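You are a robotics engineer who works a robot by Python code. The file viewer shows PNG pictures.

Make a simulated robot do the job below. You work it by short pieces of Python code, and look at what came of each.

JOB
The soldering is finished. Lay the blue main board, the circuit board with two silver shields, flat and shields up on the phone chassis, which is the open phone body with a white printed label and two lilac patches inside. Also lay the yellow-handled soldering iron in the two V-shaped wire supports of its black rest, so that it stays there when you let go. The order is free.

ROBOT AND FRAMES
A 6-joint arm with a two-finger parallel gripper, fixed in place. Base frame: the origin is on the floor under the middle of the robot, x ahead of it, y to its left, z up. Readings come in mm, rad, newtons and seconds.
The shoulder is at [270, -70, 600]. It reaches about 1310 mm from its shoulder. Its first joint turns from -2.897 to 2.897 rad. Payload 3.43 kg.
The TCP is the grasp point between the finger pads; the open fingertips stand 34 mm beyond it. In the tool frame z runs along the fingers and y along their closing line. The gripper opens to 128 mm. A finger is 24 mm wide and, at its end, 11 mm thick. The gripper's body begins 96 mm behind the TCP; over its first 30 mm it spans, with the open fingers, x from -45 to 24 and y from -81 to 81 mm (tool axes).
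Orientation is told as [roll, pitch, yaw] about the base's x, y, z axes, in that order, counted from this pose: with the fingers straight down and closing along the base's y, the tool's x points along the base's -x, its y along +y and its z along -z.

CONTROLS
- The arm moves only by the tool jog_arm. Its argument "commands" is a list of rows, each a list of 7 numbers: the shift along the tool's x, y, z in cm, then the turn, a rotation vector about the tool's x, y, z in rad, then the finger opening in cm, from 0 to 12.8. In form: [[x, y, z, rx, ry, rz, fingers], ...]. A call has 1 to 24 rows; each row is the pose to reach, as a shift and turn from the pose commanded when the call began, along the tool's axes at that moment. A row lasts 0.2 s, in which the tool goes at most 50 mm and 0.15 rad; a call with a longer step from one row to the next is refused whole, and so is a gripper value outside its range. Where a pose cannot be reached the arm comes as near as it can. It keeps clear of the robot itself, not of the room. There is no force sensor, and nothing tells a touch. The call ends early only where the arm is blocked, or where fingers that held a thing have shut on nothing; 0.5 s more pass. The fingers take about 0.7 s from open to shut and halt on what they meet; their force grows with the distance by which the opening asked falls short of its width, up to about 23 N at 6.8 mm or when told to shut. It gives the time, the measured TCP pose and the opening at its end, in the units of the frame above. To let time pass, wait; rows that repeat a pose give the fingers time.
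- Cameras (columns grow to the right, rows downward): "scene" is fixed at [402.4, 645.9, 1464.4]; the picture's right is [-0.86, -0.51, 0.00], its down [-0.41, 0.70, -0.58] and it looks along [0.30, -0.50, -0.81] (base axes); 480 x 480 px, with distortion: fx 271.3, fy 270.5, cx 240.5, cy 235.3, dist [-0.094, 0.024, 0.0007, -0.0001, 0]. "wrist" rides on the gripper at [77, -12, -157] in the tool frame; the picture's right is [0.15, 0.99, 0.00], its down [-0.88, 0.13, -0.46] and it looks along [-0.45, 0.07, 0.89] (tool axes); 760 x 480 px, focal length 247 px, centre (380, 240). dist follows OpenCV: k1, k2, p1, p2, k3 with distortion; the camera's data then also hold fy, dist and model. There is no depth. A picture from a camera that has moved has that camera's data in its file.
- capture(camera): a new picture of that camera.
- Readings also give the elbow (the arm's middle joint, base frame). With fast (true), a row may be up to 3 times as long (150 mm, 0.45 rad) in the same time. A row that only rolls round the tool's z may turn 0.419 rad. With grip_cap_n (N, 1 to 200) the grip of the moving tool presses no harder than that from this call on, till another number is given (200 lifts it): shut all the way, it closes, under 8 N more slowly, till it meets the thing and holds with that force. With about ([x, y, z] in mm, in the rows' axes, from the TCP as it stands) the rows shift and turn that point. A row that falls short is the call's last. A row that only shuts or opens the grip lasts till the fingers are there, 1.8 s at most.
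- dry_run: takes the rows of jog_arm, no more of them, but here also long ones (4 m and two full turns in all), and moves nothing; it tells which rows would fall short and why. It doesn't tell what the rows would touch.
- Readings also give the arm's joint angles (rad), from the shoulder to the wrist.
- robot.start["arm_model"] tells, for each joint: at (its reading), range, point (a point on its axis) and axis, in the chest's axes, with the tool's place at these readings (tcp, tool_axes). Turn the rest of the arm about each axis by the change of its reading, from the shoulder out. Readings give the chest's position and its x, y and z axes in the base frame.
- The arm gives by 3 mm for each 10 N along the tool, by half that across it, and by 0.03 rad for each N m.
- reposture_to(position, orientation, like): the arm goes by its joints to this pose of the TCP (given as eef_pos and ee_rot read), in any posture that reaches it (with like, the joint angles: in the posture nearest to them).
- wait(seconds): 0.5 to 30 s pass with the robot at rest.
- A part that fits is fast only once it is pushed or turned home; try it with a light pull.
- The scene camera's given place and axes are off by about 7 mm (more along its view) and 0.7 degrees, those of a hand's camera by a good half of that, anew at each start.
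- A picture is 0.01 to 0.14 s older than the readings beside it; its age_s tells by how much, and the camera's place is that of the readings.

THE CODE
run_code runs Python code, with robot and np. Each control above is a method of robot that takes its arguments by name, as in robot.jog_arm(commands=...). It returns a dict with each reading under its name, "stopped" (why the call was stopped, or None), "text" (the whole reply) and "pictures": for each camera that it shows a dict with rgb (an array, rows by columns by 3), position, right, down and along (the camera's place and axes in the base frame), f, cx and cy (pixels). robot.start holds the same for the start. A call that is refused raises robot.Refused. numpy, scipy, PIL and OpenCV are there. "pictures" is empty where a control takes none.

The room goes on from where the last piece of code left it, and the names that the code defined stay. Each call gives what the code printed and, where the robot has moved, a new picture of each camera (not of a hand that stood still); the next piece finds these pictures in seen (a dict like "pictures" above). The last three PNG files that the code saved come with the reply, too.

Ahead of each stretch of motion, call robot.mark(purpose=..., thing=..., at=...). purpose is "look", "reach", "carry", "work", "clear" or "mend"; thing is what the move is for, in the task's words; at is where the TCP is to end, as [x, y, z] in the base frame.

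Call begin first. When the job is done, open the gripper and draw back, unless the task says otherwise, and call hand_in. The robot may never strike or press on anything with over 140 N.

Request:
begin()

```text
The code runs in /workdir/runs/start0.
clock: 0.0
eef_pos: [578.7, 13.7, 1018.8]
ee_rot: [0.001, -0.002, 0.001]
gripper_width: 128.1
joint angles: [-0.265, -0.361, 0.0, 1.773, -0.002, 1.724, 0.265]
elbow: [115.8, -114.5, 1150.8]
chest position: [273.3, 0.3, 597.8]
chest axes: [[1.0, 0.0004, -0.0045], [-0.0004, 1.0, 0.0002], [0.0045, -0.0002, 1.0]]
at 0 s; pictures: scene, wrist
```

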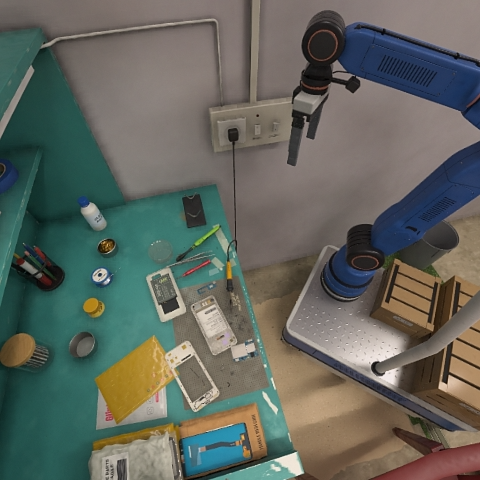

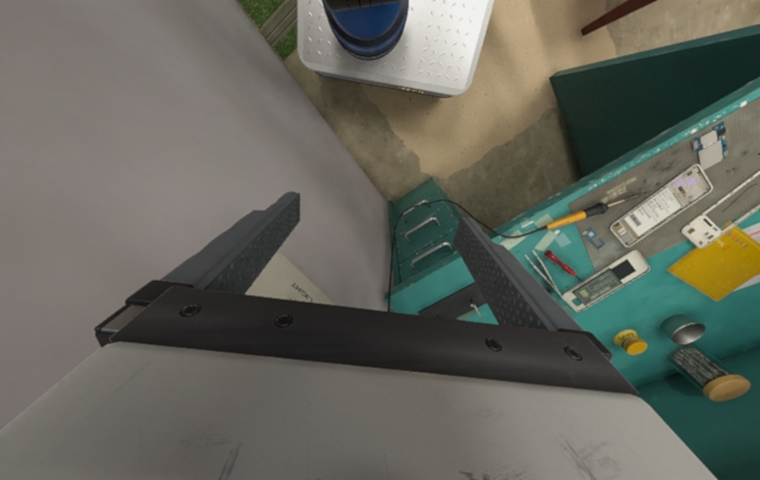

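```python
from PIL import Image
import cv2, os
s=robot.start
print({k:v for k,v in s.items() if k not in('pictures',)})
for c,p in s['pictures'].items():
    print(c,{k:v for k,v in p.items() if k!='rgb'})
def crop(p,box,k,name):
    im=Image.fromarray(p['rgb'] if isinstance(p,dict) else p).crop(box)
    im=im.resize((im.width*k,im.height*k),Image.BICUBIC); im.save(name)
crop(s['pictures']['scene'],(130,210,290,420),5,'a.png')
crop(s['pictures']['wrist'],(500,100,760,320),4,'b.png')
```

```text
{'stopped': None, 'text': 'clock: 0.0\neef_pos: [578.7, 13.7, 1018.8]\nee_rot: [0.001, -0.002, 0.001]\ngripper_width: 128.1\njoint angles: [-0.265, -0.361, 0.0, 1.773, -0.002, 1.724, 0.265]\nelbow: [115.8, -114.5, 1150.8]\nchest position: [273.3, 0.3, 597.8]\nchest axes: [[1.0, 0.0004, -0.0045], [-0.0004, 1.0, 0.0002], [0.0045, -0.0002, 1.0]]', 'clock': 0.0, 'eef_pos': [578.7, 13.7, 1018.8], 'ee_rot': [0.001, -0.002, 0.001], 'gripper_width': 128.1, 'joint angles': [-0.265, -0.361, 0.0, 1.773, -0.002, 1.724, 0.265], 'elbow': [115.8, -114.5, 1150.8], 'chest position': [273.3, 0.3, 597.8], 'chest axes': [[1.0, 0.0004, -0.0045], [-0.0004, 1.0, 0.0002], [0.0045, -0.0002, 1.0]], 'arm_model': {'at': [-0.26581, -0.36146, 0.0, 1.77238, -0.00122, 1.72526, 0.26512], 'range': [[-2.86234, 2.86234], [-1.46608, 2.05949], [0.0, 0.0], [0.03491, 2.56563], [-2.86234, 2.86234], [-2.00713, 2.00713], [-3.00197, 3.00197]], 'point': [[-2.0, -69.9, -163.8], [-2.7, -69.9, 1.2], [-62.0, -85.8, 161.6], [-160.0, -112.0, 551.8], [-18.6, -73.4, 621.6], [297.0, 12.7, 675.8], [297.7, 12.7, 605.8]], 'axis': [[0.0045, -0.0002, -1.0], [-0.2627, 0.9649, -0.0013], [0.0, 0.0, 0.0], [-0.2627, 0.9649, -0.0013], [0.9518, 0.2594, 0.1634], [-0.2625, 0.9649, -0.0026], [0.01, 0.0, -0.9999]], 'slides': [False, False, False, False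, False, False, False], 'tcp': [299.5, 12.7, 424.8], 'tool_axes': [[-0.9999, -0.0006, -0.01], [-0.0006, 1.0, 0.0], [0.01, 0.0, -0.9999]]}}
scene {'position': array([ 402.4,  645.9, 1464.4]), 'right': array([-0.8607, -0.5091,  0.    ]), 'down': array([-0.4139,  0.6997, -0.5823]), 'along': array([ 0.2965, -0.5012, -0.813 ]), 'f': 271.3, 'cx': 240.5, 'cy': 235.3, 'fy': 270.5, 'dist': array([-0.094 ,  0.024 ,  0.0007, -0.0001,  0.    ]), 'model': 'radial', 'age_s': 0.117}
wrist {'position': array([ 501.2,    1.4, 1176.8]), 'right': array([-0.1473,  0.9891, -0.0015]), 'down': array([0.8798, 0.1318, 0.4569]), 'along': array([ 0.4521,  0.066 , -0.8896]), 'f': 247.4, 'cx': 380.0, 'cy': 240.0, 'age_s': 0.038}
at 0 s; pictures: a.png, b.png
```

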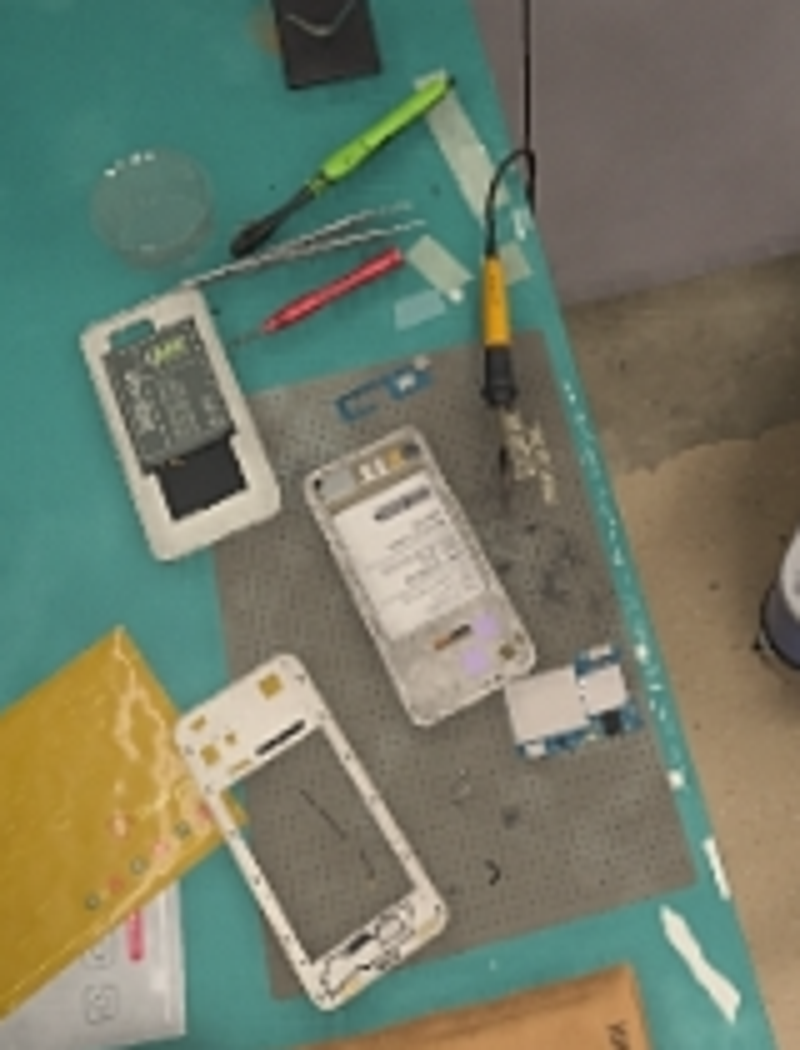

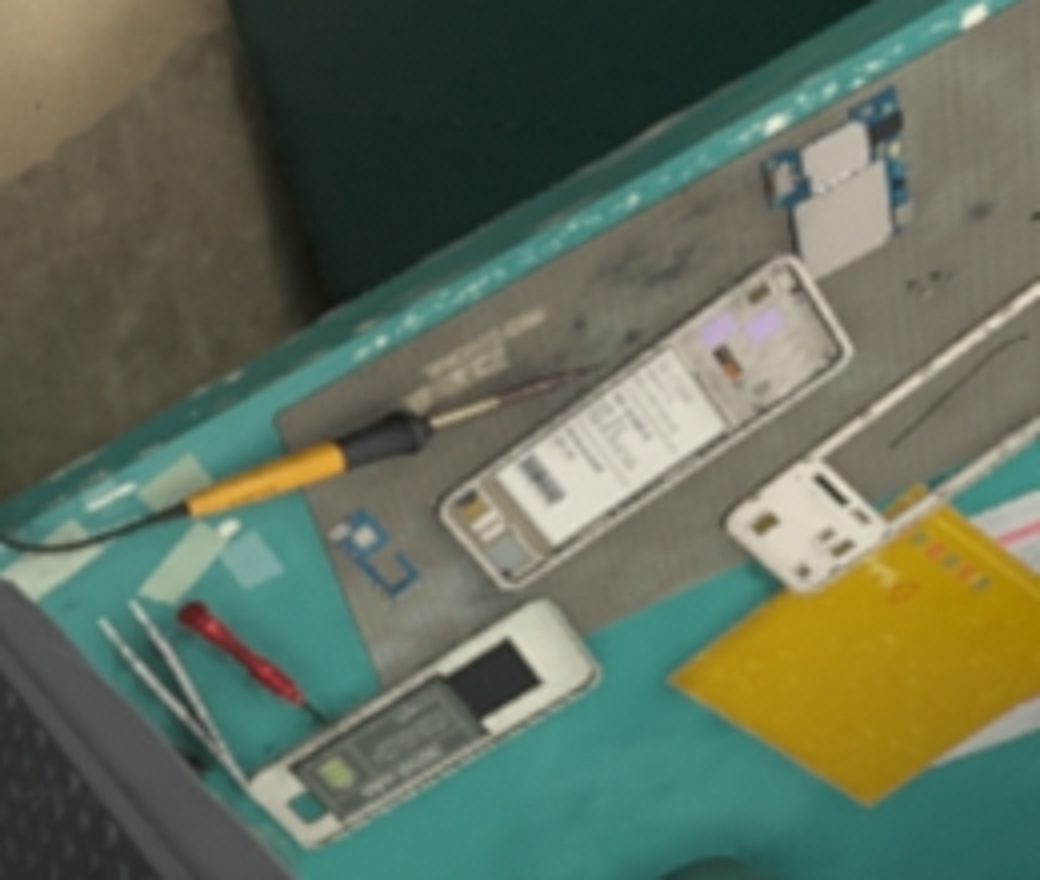

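```python
from scipy.spatial.transform import Rotation as Rot
np.set_printoptions(precision=3,suppress=True)
def ray(p,uv):
    u,v=uv
    if 'dist' in p:
        K=np.array([[p['f'],0,p['cx']],[0,p['fy'],p['cy']],[0,0,1]])
        x,y=cv2.undistortPoints(np.array([[[u,v]]],float),K,np.array(p['dist']))[0,0]
    else: x,y=(u-p['cx'])/p['f'],(v-p['cy'])/p['f']
    d=x*np.array(p['right'])+y*np.array(p['down'])+np.array(p['along'])
    return np.array(p['position'],float),d/np.linalg.norm(d)
def proj(p,X):
    d=np.array(X,float)-p['position']
    q=np.array([d@p['right'],d@p['down'],d@p['along']])
    if 'dist' in p:
        K=np.array([[p['f'],0,p['cx']],[0,p['fy'],p['cy']],[0,0,1]])
        return cv2.projectPoints(q.reshape(1,3),np.zeros(3),np.zeros(3),K,np.array(p['dist']))[0].ravel()
    return np.array([p['cx']+p['f']*q[0]/q[2],p['cy']+p['f']*q[1]/q[2]])
def tri(*obs):
    A=np.zeros((3,3));b=np.zeros(3);R=[]
    for p,uv in obs:
        o,d=ray(p,uv);M=np.eye(3)-np.outer(d,d);A+=M;b+=M@o;R.append((o,M))
    X=np.linalg.solve(A,b)
    return X,[round(float(np.linalg.norm(M@(X-o))),1) for o,M in R]
def onz(p,uv,z):
    o,d=ray(p,uv);return o+d*(z-o[2])/d[2]
S0=s['pictures']['scene'];W0=s['pictures']['wrist']
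sa=lambda x,y:(130+x/5-.5,210+y/5-.5)
wb=lambda x,y:(500+x/4-.5,100+y/4-.5)
for n,a,b in [('lilac1',(483,627),(717,329)),('lilac2',(477,660),(763,324)),('ironback',(492,257),(190,507)),('yel/blk',(497,346),(342,457)),('blkend',(501,405),(428,428)),('red end',(400,257),(190,615)),('sub',(406,380),(364,535)),('bigshield',(547,703),(843,218)),('smallshield',(604,688),(835,153)),('gold',(271,685),(764,523)),('barcode',(402,505),(541,478))]:
    print(n,*tri((S0,sa(*a)),(W0,wb(*b))))
crop(S0,(165,180,245,260),10,'a.png')
crop(W0,(390,180,570,340),5,'b.png')
```

```text
lilac1 [528.994 502.221 769.939] [0.5, 0.5]
lilac2 [523.472 517.841 771.017] [0.3, 0.3]
ironback [636.223 319.934 775.72 ] [1.9, 1.9]
yel/blk [602.316 369.328 780.668] [1.3, 1.3]
blkend [583.326 398.179 780.29 ] [0.3, 0.3]
red end [686.435 346.051 773.501] [0.8, 0.8]
sub [638.421 408.82  769.931] [0.8, 0.8]
bigshield [482.167 518.036 772.033] [0.4, 0.4]
smallshield [461.63  497.641 771.894] [0.5, 0.5]
gold [604.051 580.731 771.987] [0.6, 0.6]
barcode [600.007 470.178 770.705] [0.2, 0.2]
at 0 s; pictures: a.png, b.png
```

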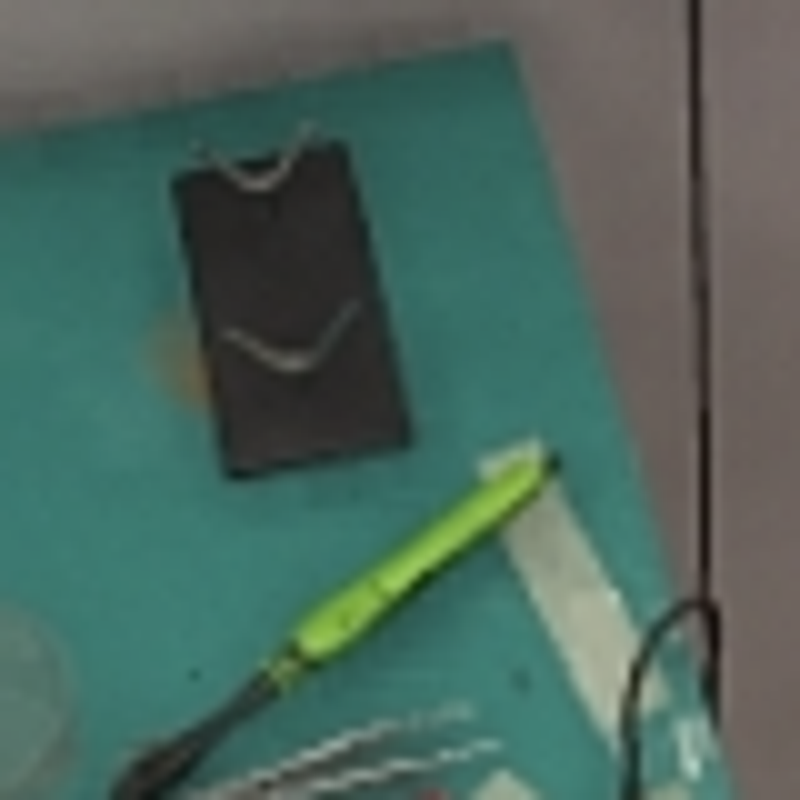

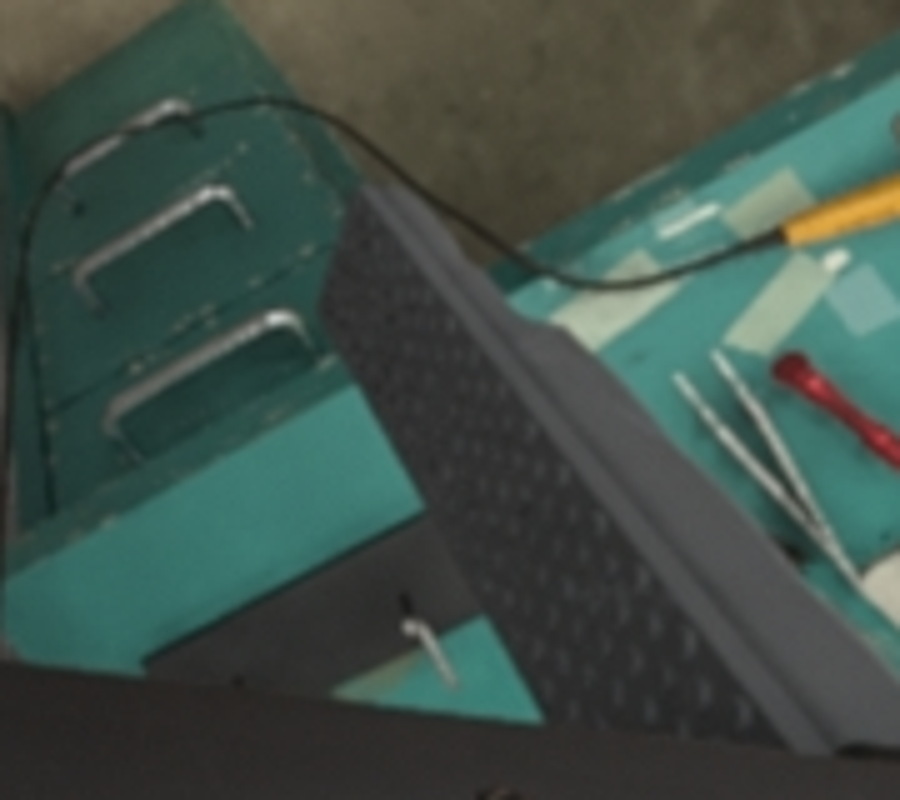

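```python
from PIL import ImageDraw
def projN(p,X):
    d=X-p['position']
    q=np.stack([d@p['right'],d@p['down'],d@p['along']],-1)
    x=q[...,0]/q[...,2];y=q[...,1]/q[...,2]
    if 'dist' in p:
        k1,k2,p1,p2,k3=p['dist'];r2=x*x+y*y;g=1+k1*r2+k2*r2*r2+k3*r2**3
        x,y=x*g+2*p1*x*y+p2*(r2+2*x*x),y*g+p1*(r2+2*y*y)+2*p2*x*y
    return np.stack([p['cx']+p['f']*x,p['cy']+p.get('fy',p['f'])*y],-1)
def top(p,x0,x1,y0,y1,z,k,name=None,g=20):
    # x to the right, y up
    xs=x0+(np.arange(int((x1-x0)*k))+.5)/k; ys=y1-(np.arange(int((y1-y0)*k))+.5)/k
    X,Y=np.meshgrid(xs,ys);uv=projN(p,np.stack([X,Y,X*0+z],-1)).astype(np.float32)
    im=Image.fromarray(cv2.remap(np.ascontiguousarray(p['rgb']),uv[...,0],uv[...,1],cv2.INTER_CUBIC))
    d=ImageDraw.Draw(im,'RGBA')
    if g:
        for x in range(int(np.ceil(x0/g))*g,int(x1),g):
            d.line([((x-x0)*k,0),((x-x0)*k,im.height)],fill=(255,255,0,50));d.text(((x-x0)*k+2,2),str(x),fill=(255,255,0,255))
        for y in range(int(np.ceil(y0/g))*g,int(y1),g):
            d.line([(0,(y1-y)*k),(im.width,(y1-y)*k)],fill=(255,255,0,50));d.text((2,(y1-y)*k+2),str(y),fill=(255,255,0,255))
    if name: im.save(name)
    return im
top(S0,380,960,100,680,770,1.8,'a.png',50)
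top(S0,420,660,400,600,771,4,'b.png',20)
top(W0,420,660,400,600,771,4,'c.png',20)
```

```text
at 0 s; pictures: a.png, b.png, c.png
```

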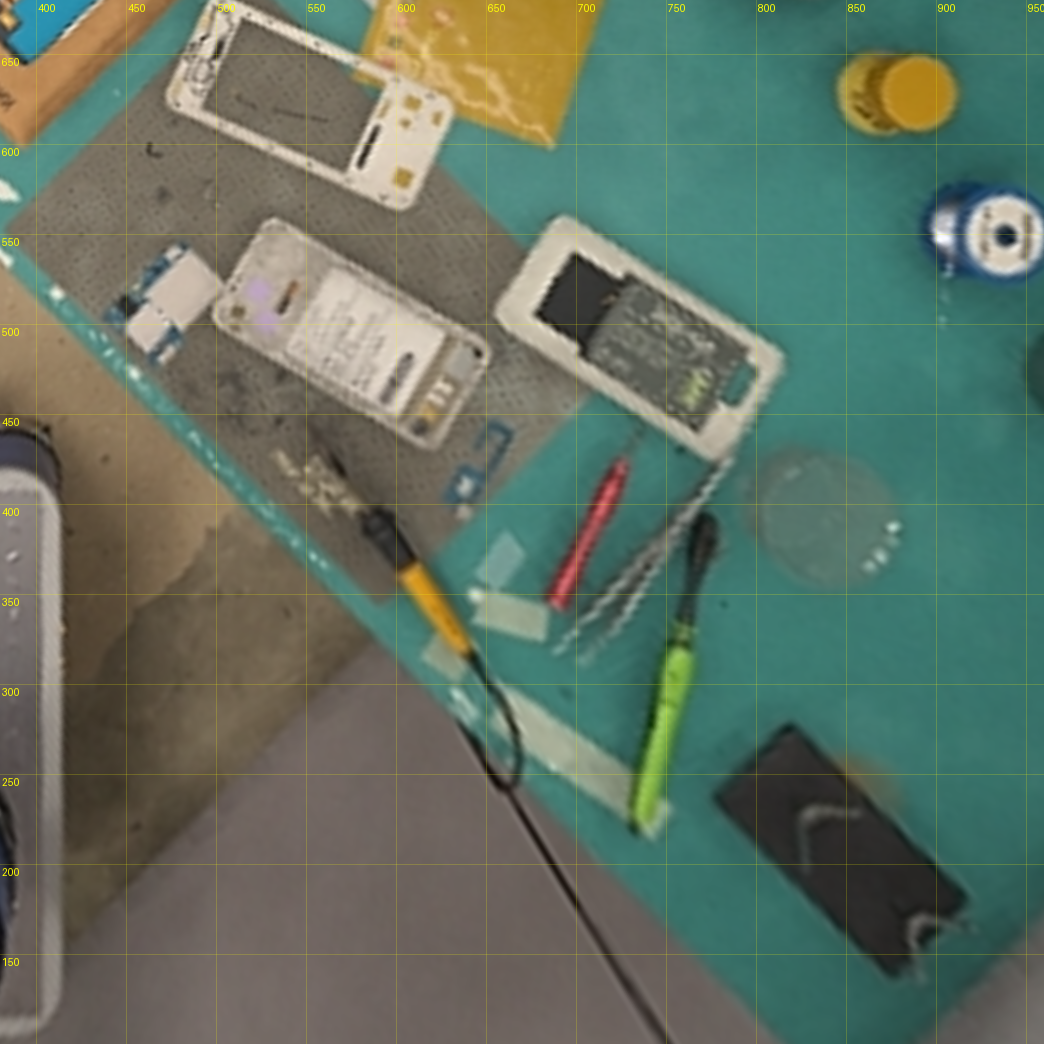

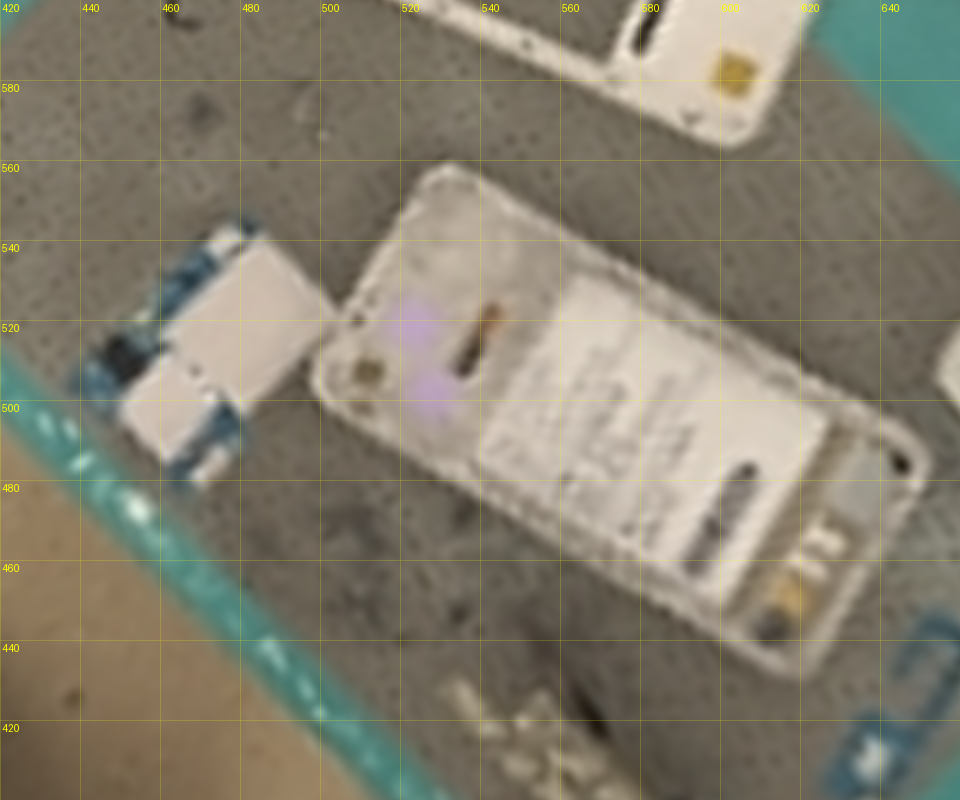

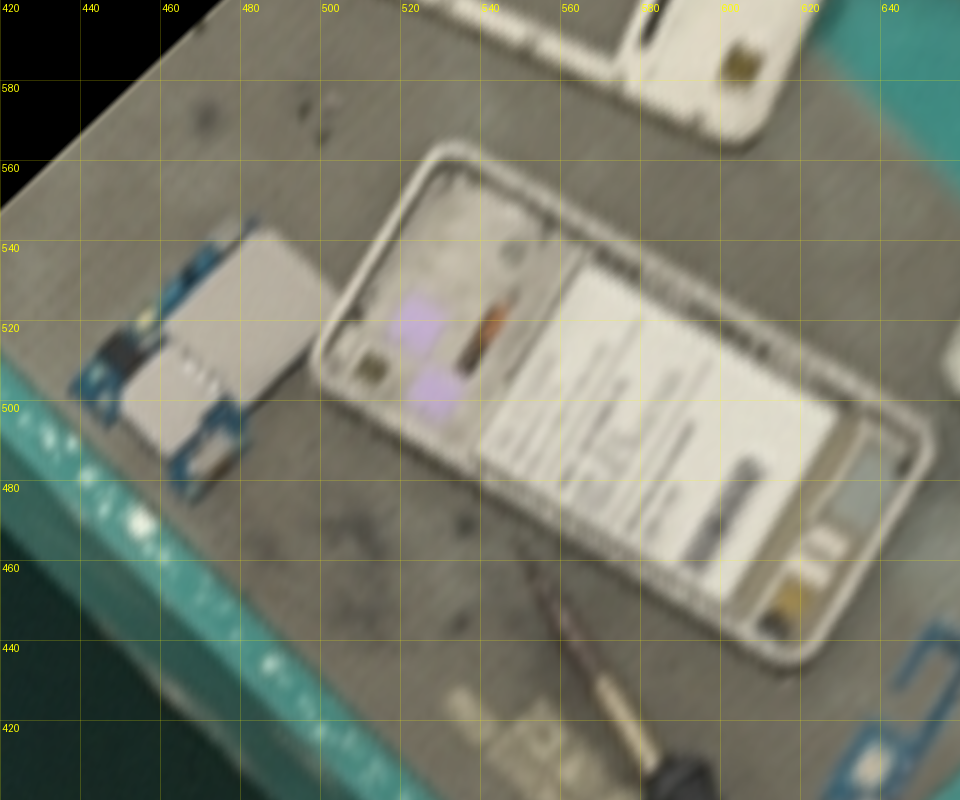

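```python
sr=lambda x,y:(165+x/10-.5,180+y/10-.5)
wr=lambda x,y:(390+x/5-.5,180+y/5-.5)
print('nearV',*tri((S0,sr(293,366)),(W0,wr(411,627))))
print('nearV tip',*tri((S0,sr(223,327)),(W0,wr(455,686))))
print('corner',*tri((S0,sr(347,140)),(W0,wr(143,661))))
for z in (768,772):
  print('post',onz(W0,wr(405,597),z),onz(W0,wr(237,680),z))
  for c in [(172,176),(347,140),(412,441),(226,476)]: print(onz(S0,sr(*c),z))
for z in (785,790,795,800,805): print(z,onz(S0,sr(258,188),z),onz(S0,sr(293,366),z))
print('wall',onz(S0,sr(513,40),768),onz(S0,sr(0,135),768))
crop(S0,(0,0,480,480),2,'a.png')
crop(W0,(200,120,620,380),3,'b.png')
```

```text
nearV [819.98  238.512 785.815] [0.1, 0.1]
nearV tip [831.475 252.065 808.956] [2.6, 2.6]
corner [870.285 138.443 772.658] [2.9, 2.9]
post [819.126 241.643 768.   ] [875.25  183.169 768.   ]
[920.345 178.935 768.   ]
[876.952 133.186 768.   ]
[778.141 233.848 768.   ]
[821.98  276.422 768.   ]
post [816.015 239.292 772.   ] [871.59 181.39 772.  ]
[917.37  181.618 772.   ]
[874.226 136.131 772.   ]
[775.983 236.215 772.   ]
[819.57  278.544 772.   ]
785 [878.399 179.868 785.   ] [820.363 238.072 785.   ]
790 [874.896 183.298 790.   ] [817.287 241.073 790.   ]
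795 [871.393 186.728 795.   ] [814.211 244.075 795.   ]
800 [867.89  190.157 800.   ] [811.135 247.076 800.   ]
805 [864.387 193.587 805.   ] [808.059 250.078 805.   ]
wall [854.271  60.485 768.   ] [987.118 194.127 768.   ]
at 0 s; pictures: a.png, b.png
```

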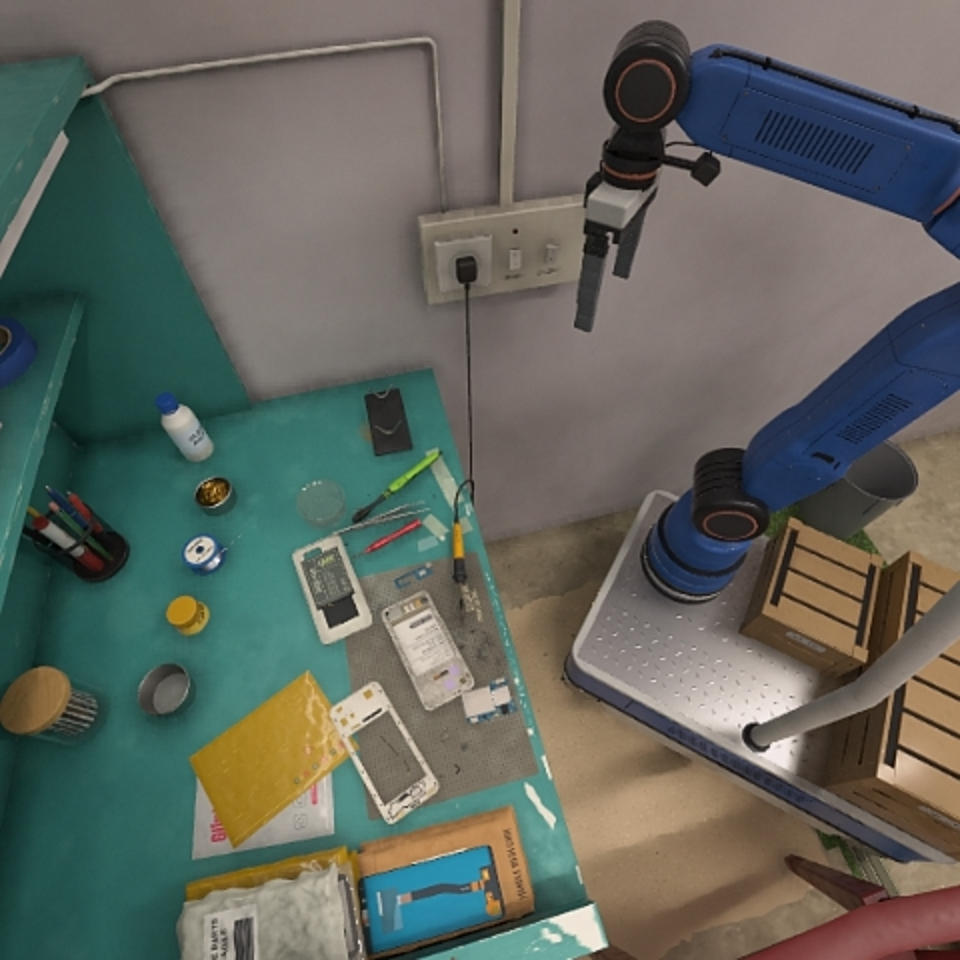

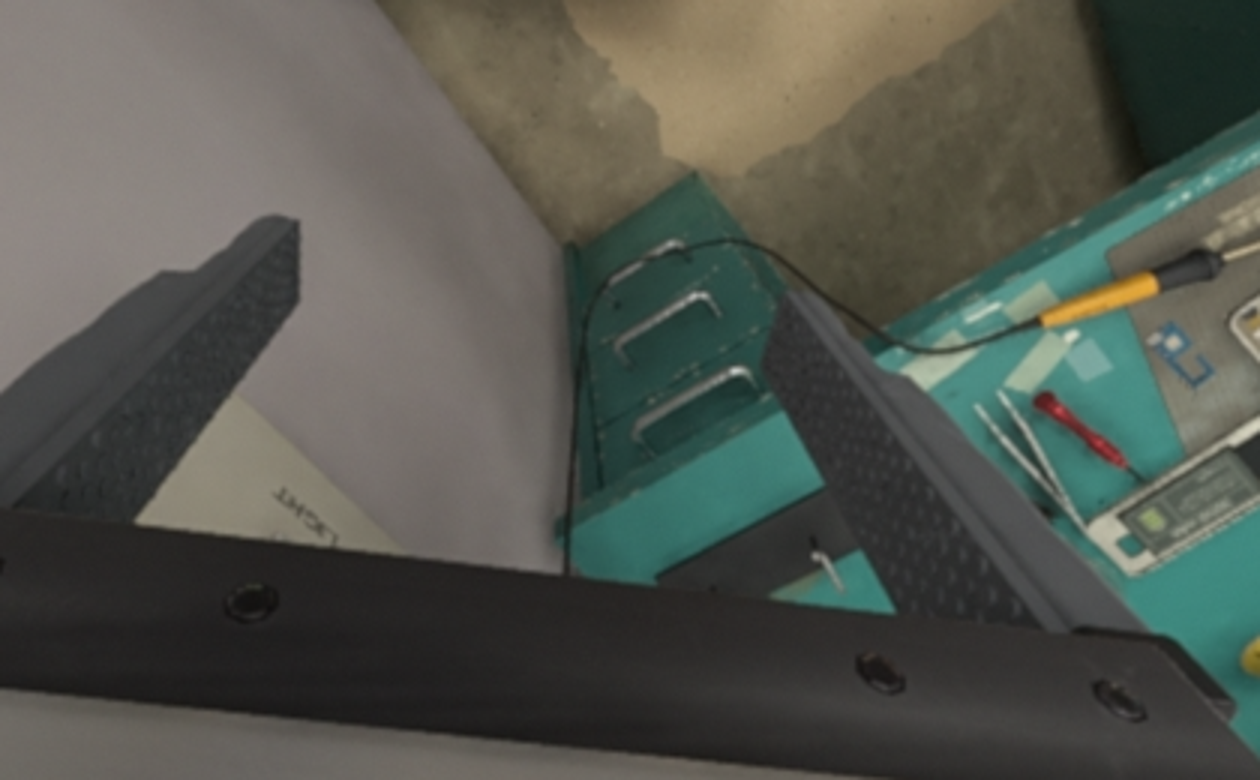

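```python
from scipy.spatial.transform import Slerp
from scipy.interpolate import CubicSpline, PchipInterpolator
R0=np.diag([-1.,1,-1])
def Rof(rpy): return Rot.from_euler('xyz',rpy).as_matrix()@R0
def Ry(deg,pitch=0,roll=0): return Rof(np.radians([roll,pitch,deg]))
cmd={'p':np.array(s['eef_pos']),'R':Rof(s['ee_rot']),'g':128.}
Rs=Rof(s['ee_rot'])
camT={'position':Rs.T@(W0['position']-s['eef_pos']),**{k:Rs.T@W0[k] for k in('right','down','along')}}
print(camT)
def camat(p,R): return {'position':np.array(p)+R@camT['position'],**{k:R@camT[k] for k in('right','down','along')},'f':247.4,'cx':380.,'cy':240.}
def rows_of(poses):
    out=[]
    for p,R,g in poses:
        out.append([*(cmd['R'].T@(np.array(p)-cmd['p'])/10),*Rot.from_matrix(cmd['R'].T@R).as_rotvec(),g/10])
    return [[float(v) for v in r] for r in out]
def bez(ctrl,R=None,g=None,step=40,rstep=0.12,rspan=(0,1),gspan=(0,1),nmin=2):
    "Bezier path from the commanded pose through control points, eased"
    P=[cmd['p']]+[np.array(c,float) for c in ctrl]
    R=cmd['R'] if R is None else R; g=cmd['g'] if g is None else g
    t=np.linspace(0,1,400)[:,None];Q=[np.tile(p,(400,1)) for p in P]
    while len(Q)>1: Q=[a*(1-t)+b*t for a,b in zip(Q,Q[1:])]
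    Q=Q[0];L=np.r_[0,np.cumsum(np.linalg.norm(np.diff(Q,axis=0),axis=1))]+np.linspace(0,1e-6,400)
    sl=Slerp([0,1],Rot.from_matrix([cmd['R'],R]))
    f=lambda u,sp:float(np.clip((u-sp[0])/(sp[1]-sp[0]),0,1))
    for n in range(nmin,25):
        tt=np.arange(1,n+1)/n; us=0.35*tt+0.65*(3*tt**2-2*tt**3)
        poses=[(np.array([np.interp(u*L[-1],L,Q[:,i]) for i in range(3)]),sl(f(u,rspan)).as_matrix(),cmd['g']+(g-cmd['g'])*f(u,gspan)) for u in us]
        al=[(cmd['p'],cmd['R'],0)]+poses
        dm=max(np.linalg.norm(a[0]-b[0]) for a,b in zip(al,al[1:]));rm=max(Rot.from_matrix(a[1].T@b[1]).magnitude() for a,b in zip(al,al[1:]))
        if dm<=step and rm<=rstep: break
    assert dm<49.5 and rm<0.149,(dm,rm)
    return poses
log=[]
def go(poses,**kw):
    r=robot.jog_arm(commands=rows_of(poses),**kw)
    cmd['p'],cmd['R'],cmd['g']=np.array(poses[-1][0],float),poses[-1][1],poses[-1][2]
    log.append((dict(cmd),r))
    print('rows',len(poses),'stopped',r['stopped'],'| cmd',cmd['p'],'meas',r['eef_pos'],np.degrees(r['ee_rot']),'w',r['gripper_width'],'q',r['joint angles'])
    return r
A=np.array(s['eef_pos']);B=np.array([466,506,870.])
for u in (.4,.5,.6,.7,.8,1):
    c=camat(A+(B-A)*u,Ry(47))
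    print(u,A+(B-A)*u,[proj(c,X).round() for X in ([818,240,788],[872,184,794],[600,370,778],[470,512,770])])
print(robot.dry_run(commands=rows_of(bez([B],Ry(47),56)))['text'])
```

```text
{'position': array([  77.196,  -12.064, -158.167]), 'right': array([0.146, 0.989, 0.002]), 'down': array([-0.881,  0.131, -0.455]), 'along': array([-0.45 ,  0.065,  0.891])}
0.4 [533.62 210.62 959.28] [array([251., 291.]), array([200., 285.]), array([402., 279.]), array([506., 296.])]
0.5 [522.35 259.85 944.4 ] [array([217., 279.]), array([161., 273.]), array([380., 267.]), array([493., 286.])]
0.6 [511.08 309.08 929.52] [array([178., 266.]), array([116., 259.]), array([354., 253.]), array([477., 274.])]
0.7 [499.81 358.31 914.64] [array([132., 250.]), array([ 63., 242.]), array([324., 236.]), array([459., 261.])]
0.8 [488.54 407.54 899.76] [array([ 78., 232.]), array([ -1., 222.]), array([288., 216.]), array([438., 244.])]
1 [466. 506. 870.] [array([-70., 181.]), array([-177.,  166.]), array([190., 162.]), array([381., 202.])]
every row is in reach
at 0 s; pictures: scene, wrist
```

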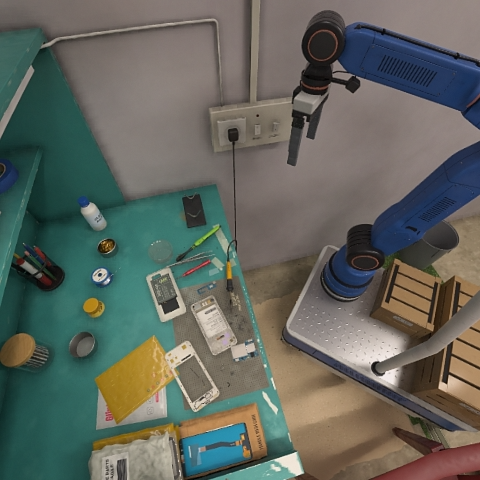

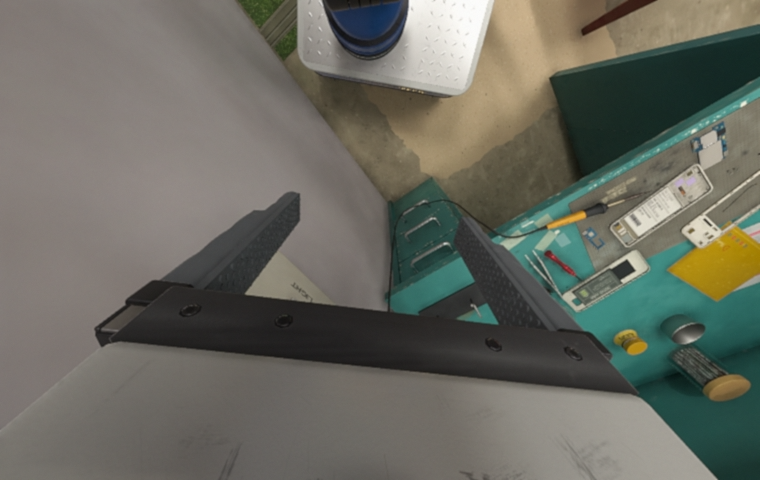

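```python
robot.mark(purpose="reach",thing="blue main board",at=[462,502,802])
r1=go(bez([A+(B-A)*0.7],Ry(42),62,step=46))
W1=r1['pictures']['wrist'];S1=r1['pictures']['scene']
crop(W1,(20,190,220,310),5,'a.png')
crop(W1,(250,160,560,330),4,'b.png')
```

```text
rows 11 stopped None | cmd [499.81 358.31 914.64] meas [498.8, 357.8, 913.6] [-0.057  0.286 41.998] w 61.9 q [-1.091, -0.089, 0.0, 1.766, -0.003, 1.468, 0.358]
Traceback (most recent call last):
  File "code6", line 4, in <module>
    W1=r1['pictures']['wrist'];S1=r1['pictures']['scene']
       ~~~~~~~~~~~~~~^^^^^^^^^
KeyError: 'wrist'
at 3 s; pictures: scene, wrist
```

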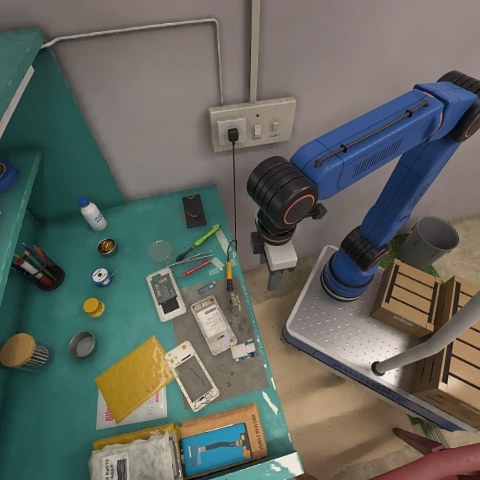

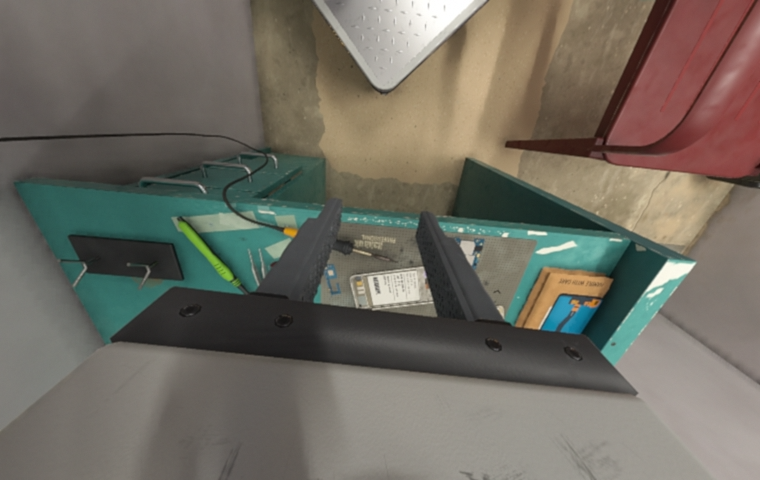

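```python
W1=seen['wrist'];S1=seen['scene']
print({k:v for k,v in W1.items() if k!='rgb'})
crop(W1,(50,220,200,300),8,'a.png')
crop(W1,(250,180,560,330),4,'b.png')
```

```text
{'position': array([ 447.8,  298.1, 1071.2]), 'right': array([-0.771,  0.637, -0.003]), 'down': array([0.568, 0.688, 0.452]), 'along': array([ 0.29 ,  0.347, -0.892]), 'f': 247.4, 'cx': 380.0, 'cy': 240.0, 'age_s': 0.043}
at 3 s; pictures: a.png, b.png
```

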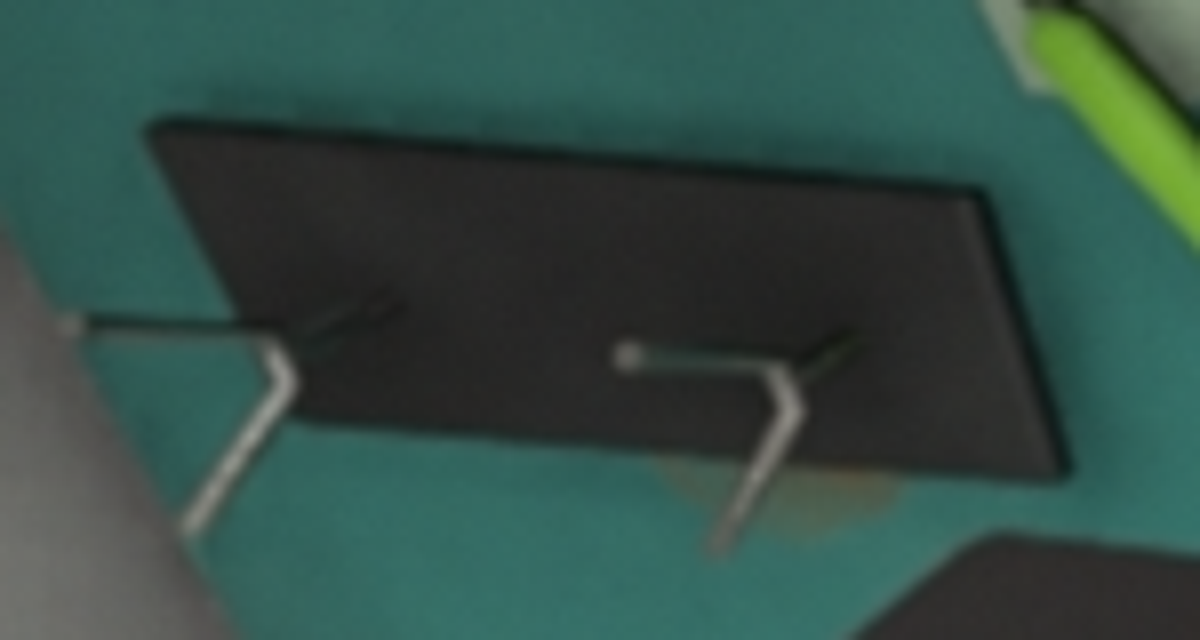

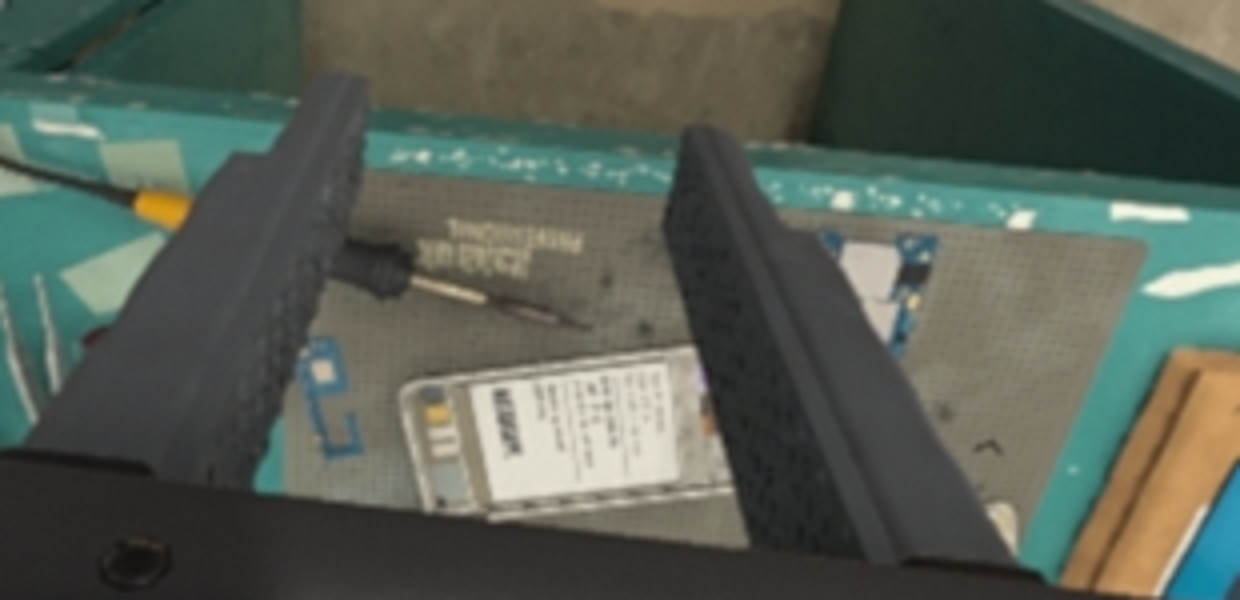

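```python
w1=lambda x,y:(50+x/8-.5,220+y/8-.5)
for n,a,b in [('nearV',(293,366),(785,388)),('near tipNE',(223,327),(718,546)),('near tipSW',(358,302),(628,356)),('farV',(258,188),(279,358)),('far tipNE',(197,148),(190,528)),('far tipSW',(313,128),(72,325))]:
    print(n,*tri((S0,sr(*a)),(W1,w1(*b))))
print('nearV w',*tri((W0,wr(411,627)),(W1,w1(785,388))))
r2=go(bez([[474,480,890],[464,504,850]],Ry(46),62,step=40))
```

```text
nearV [821.659 237.132 781.444] [1.1, 1.1]
near tipNE [837.53  248.893 801.424] [2.6, 2.6]
near tipSW [801.966 222.765 808.434] [2.5, 2.5]
farV [878.759 179.709 784.075] [0.4, 0.4]
far tipNE [889.791 193.396 808.579] [1.5, 1.5]
far tipSW [861.892 165.639 808.41 ] [1.2, 1.2]
nearV w [820.205 238.766 783.382] [1.6, 1.6]
rows 6 stopped None | cmd [464. 504. 850.] meas [463.4, 502.0, 850.3] [-0.229 -0.057 45.837] w 61.9 q [-1.255, 0.124, 0.0, 1.658, -0.007, 1.358, 0.456]
at 6 s; pictures: scene, wrist
```

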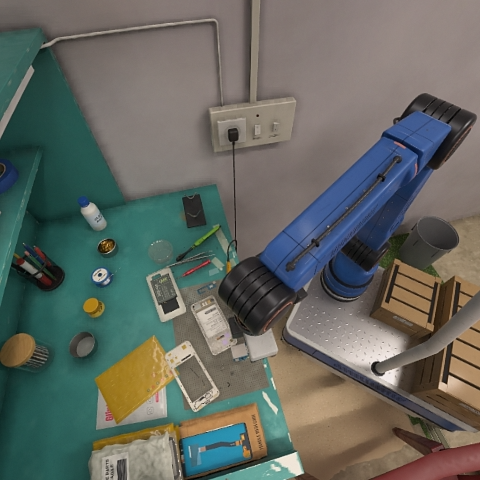

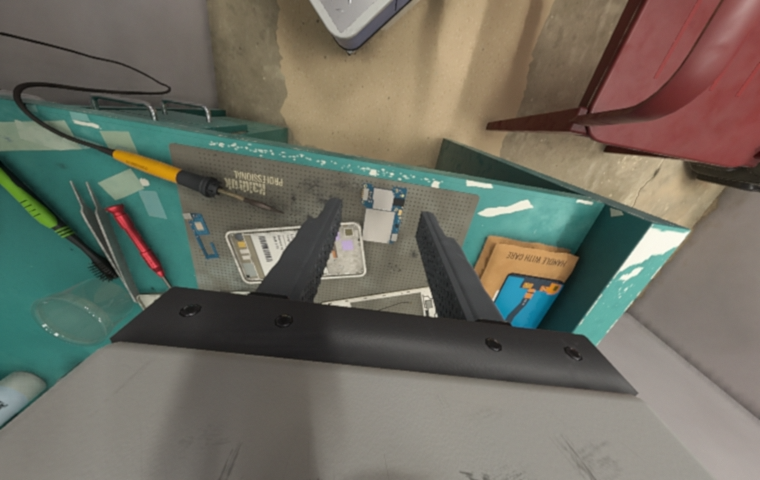

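```python
W2=seen['wrist'];S2=seen['scene']
print({k:v for k,v in W2.items() if k!='rgb'})
crop(W2,(310,165,450,285),8,'a.png')
top(W2,420,560,450,570,769,7,'b.png',10)
crop(W2,(90,130,310,300),5,'c.png')
```

```text
{'position': array([ 417.1,  439.1, 1007.9]), 'right': array([-0.811,  0.584, -0.004]), 'down': array([0.519, 0.724, 0.455]), 'along': array([ 0.269,  0.367, -0.89 ]), 'f': 247.4, 'cx': 380.0, 'cy': 240.0, 'age_s': 0.022}
at 6 s; pictures: a.png, b.png, c.png
```

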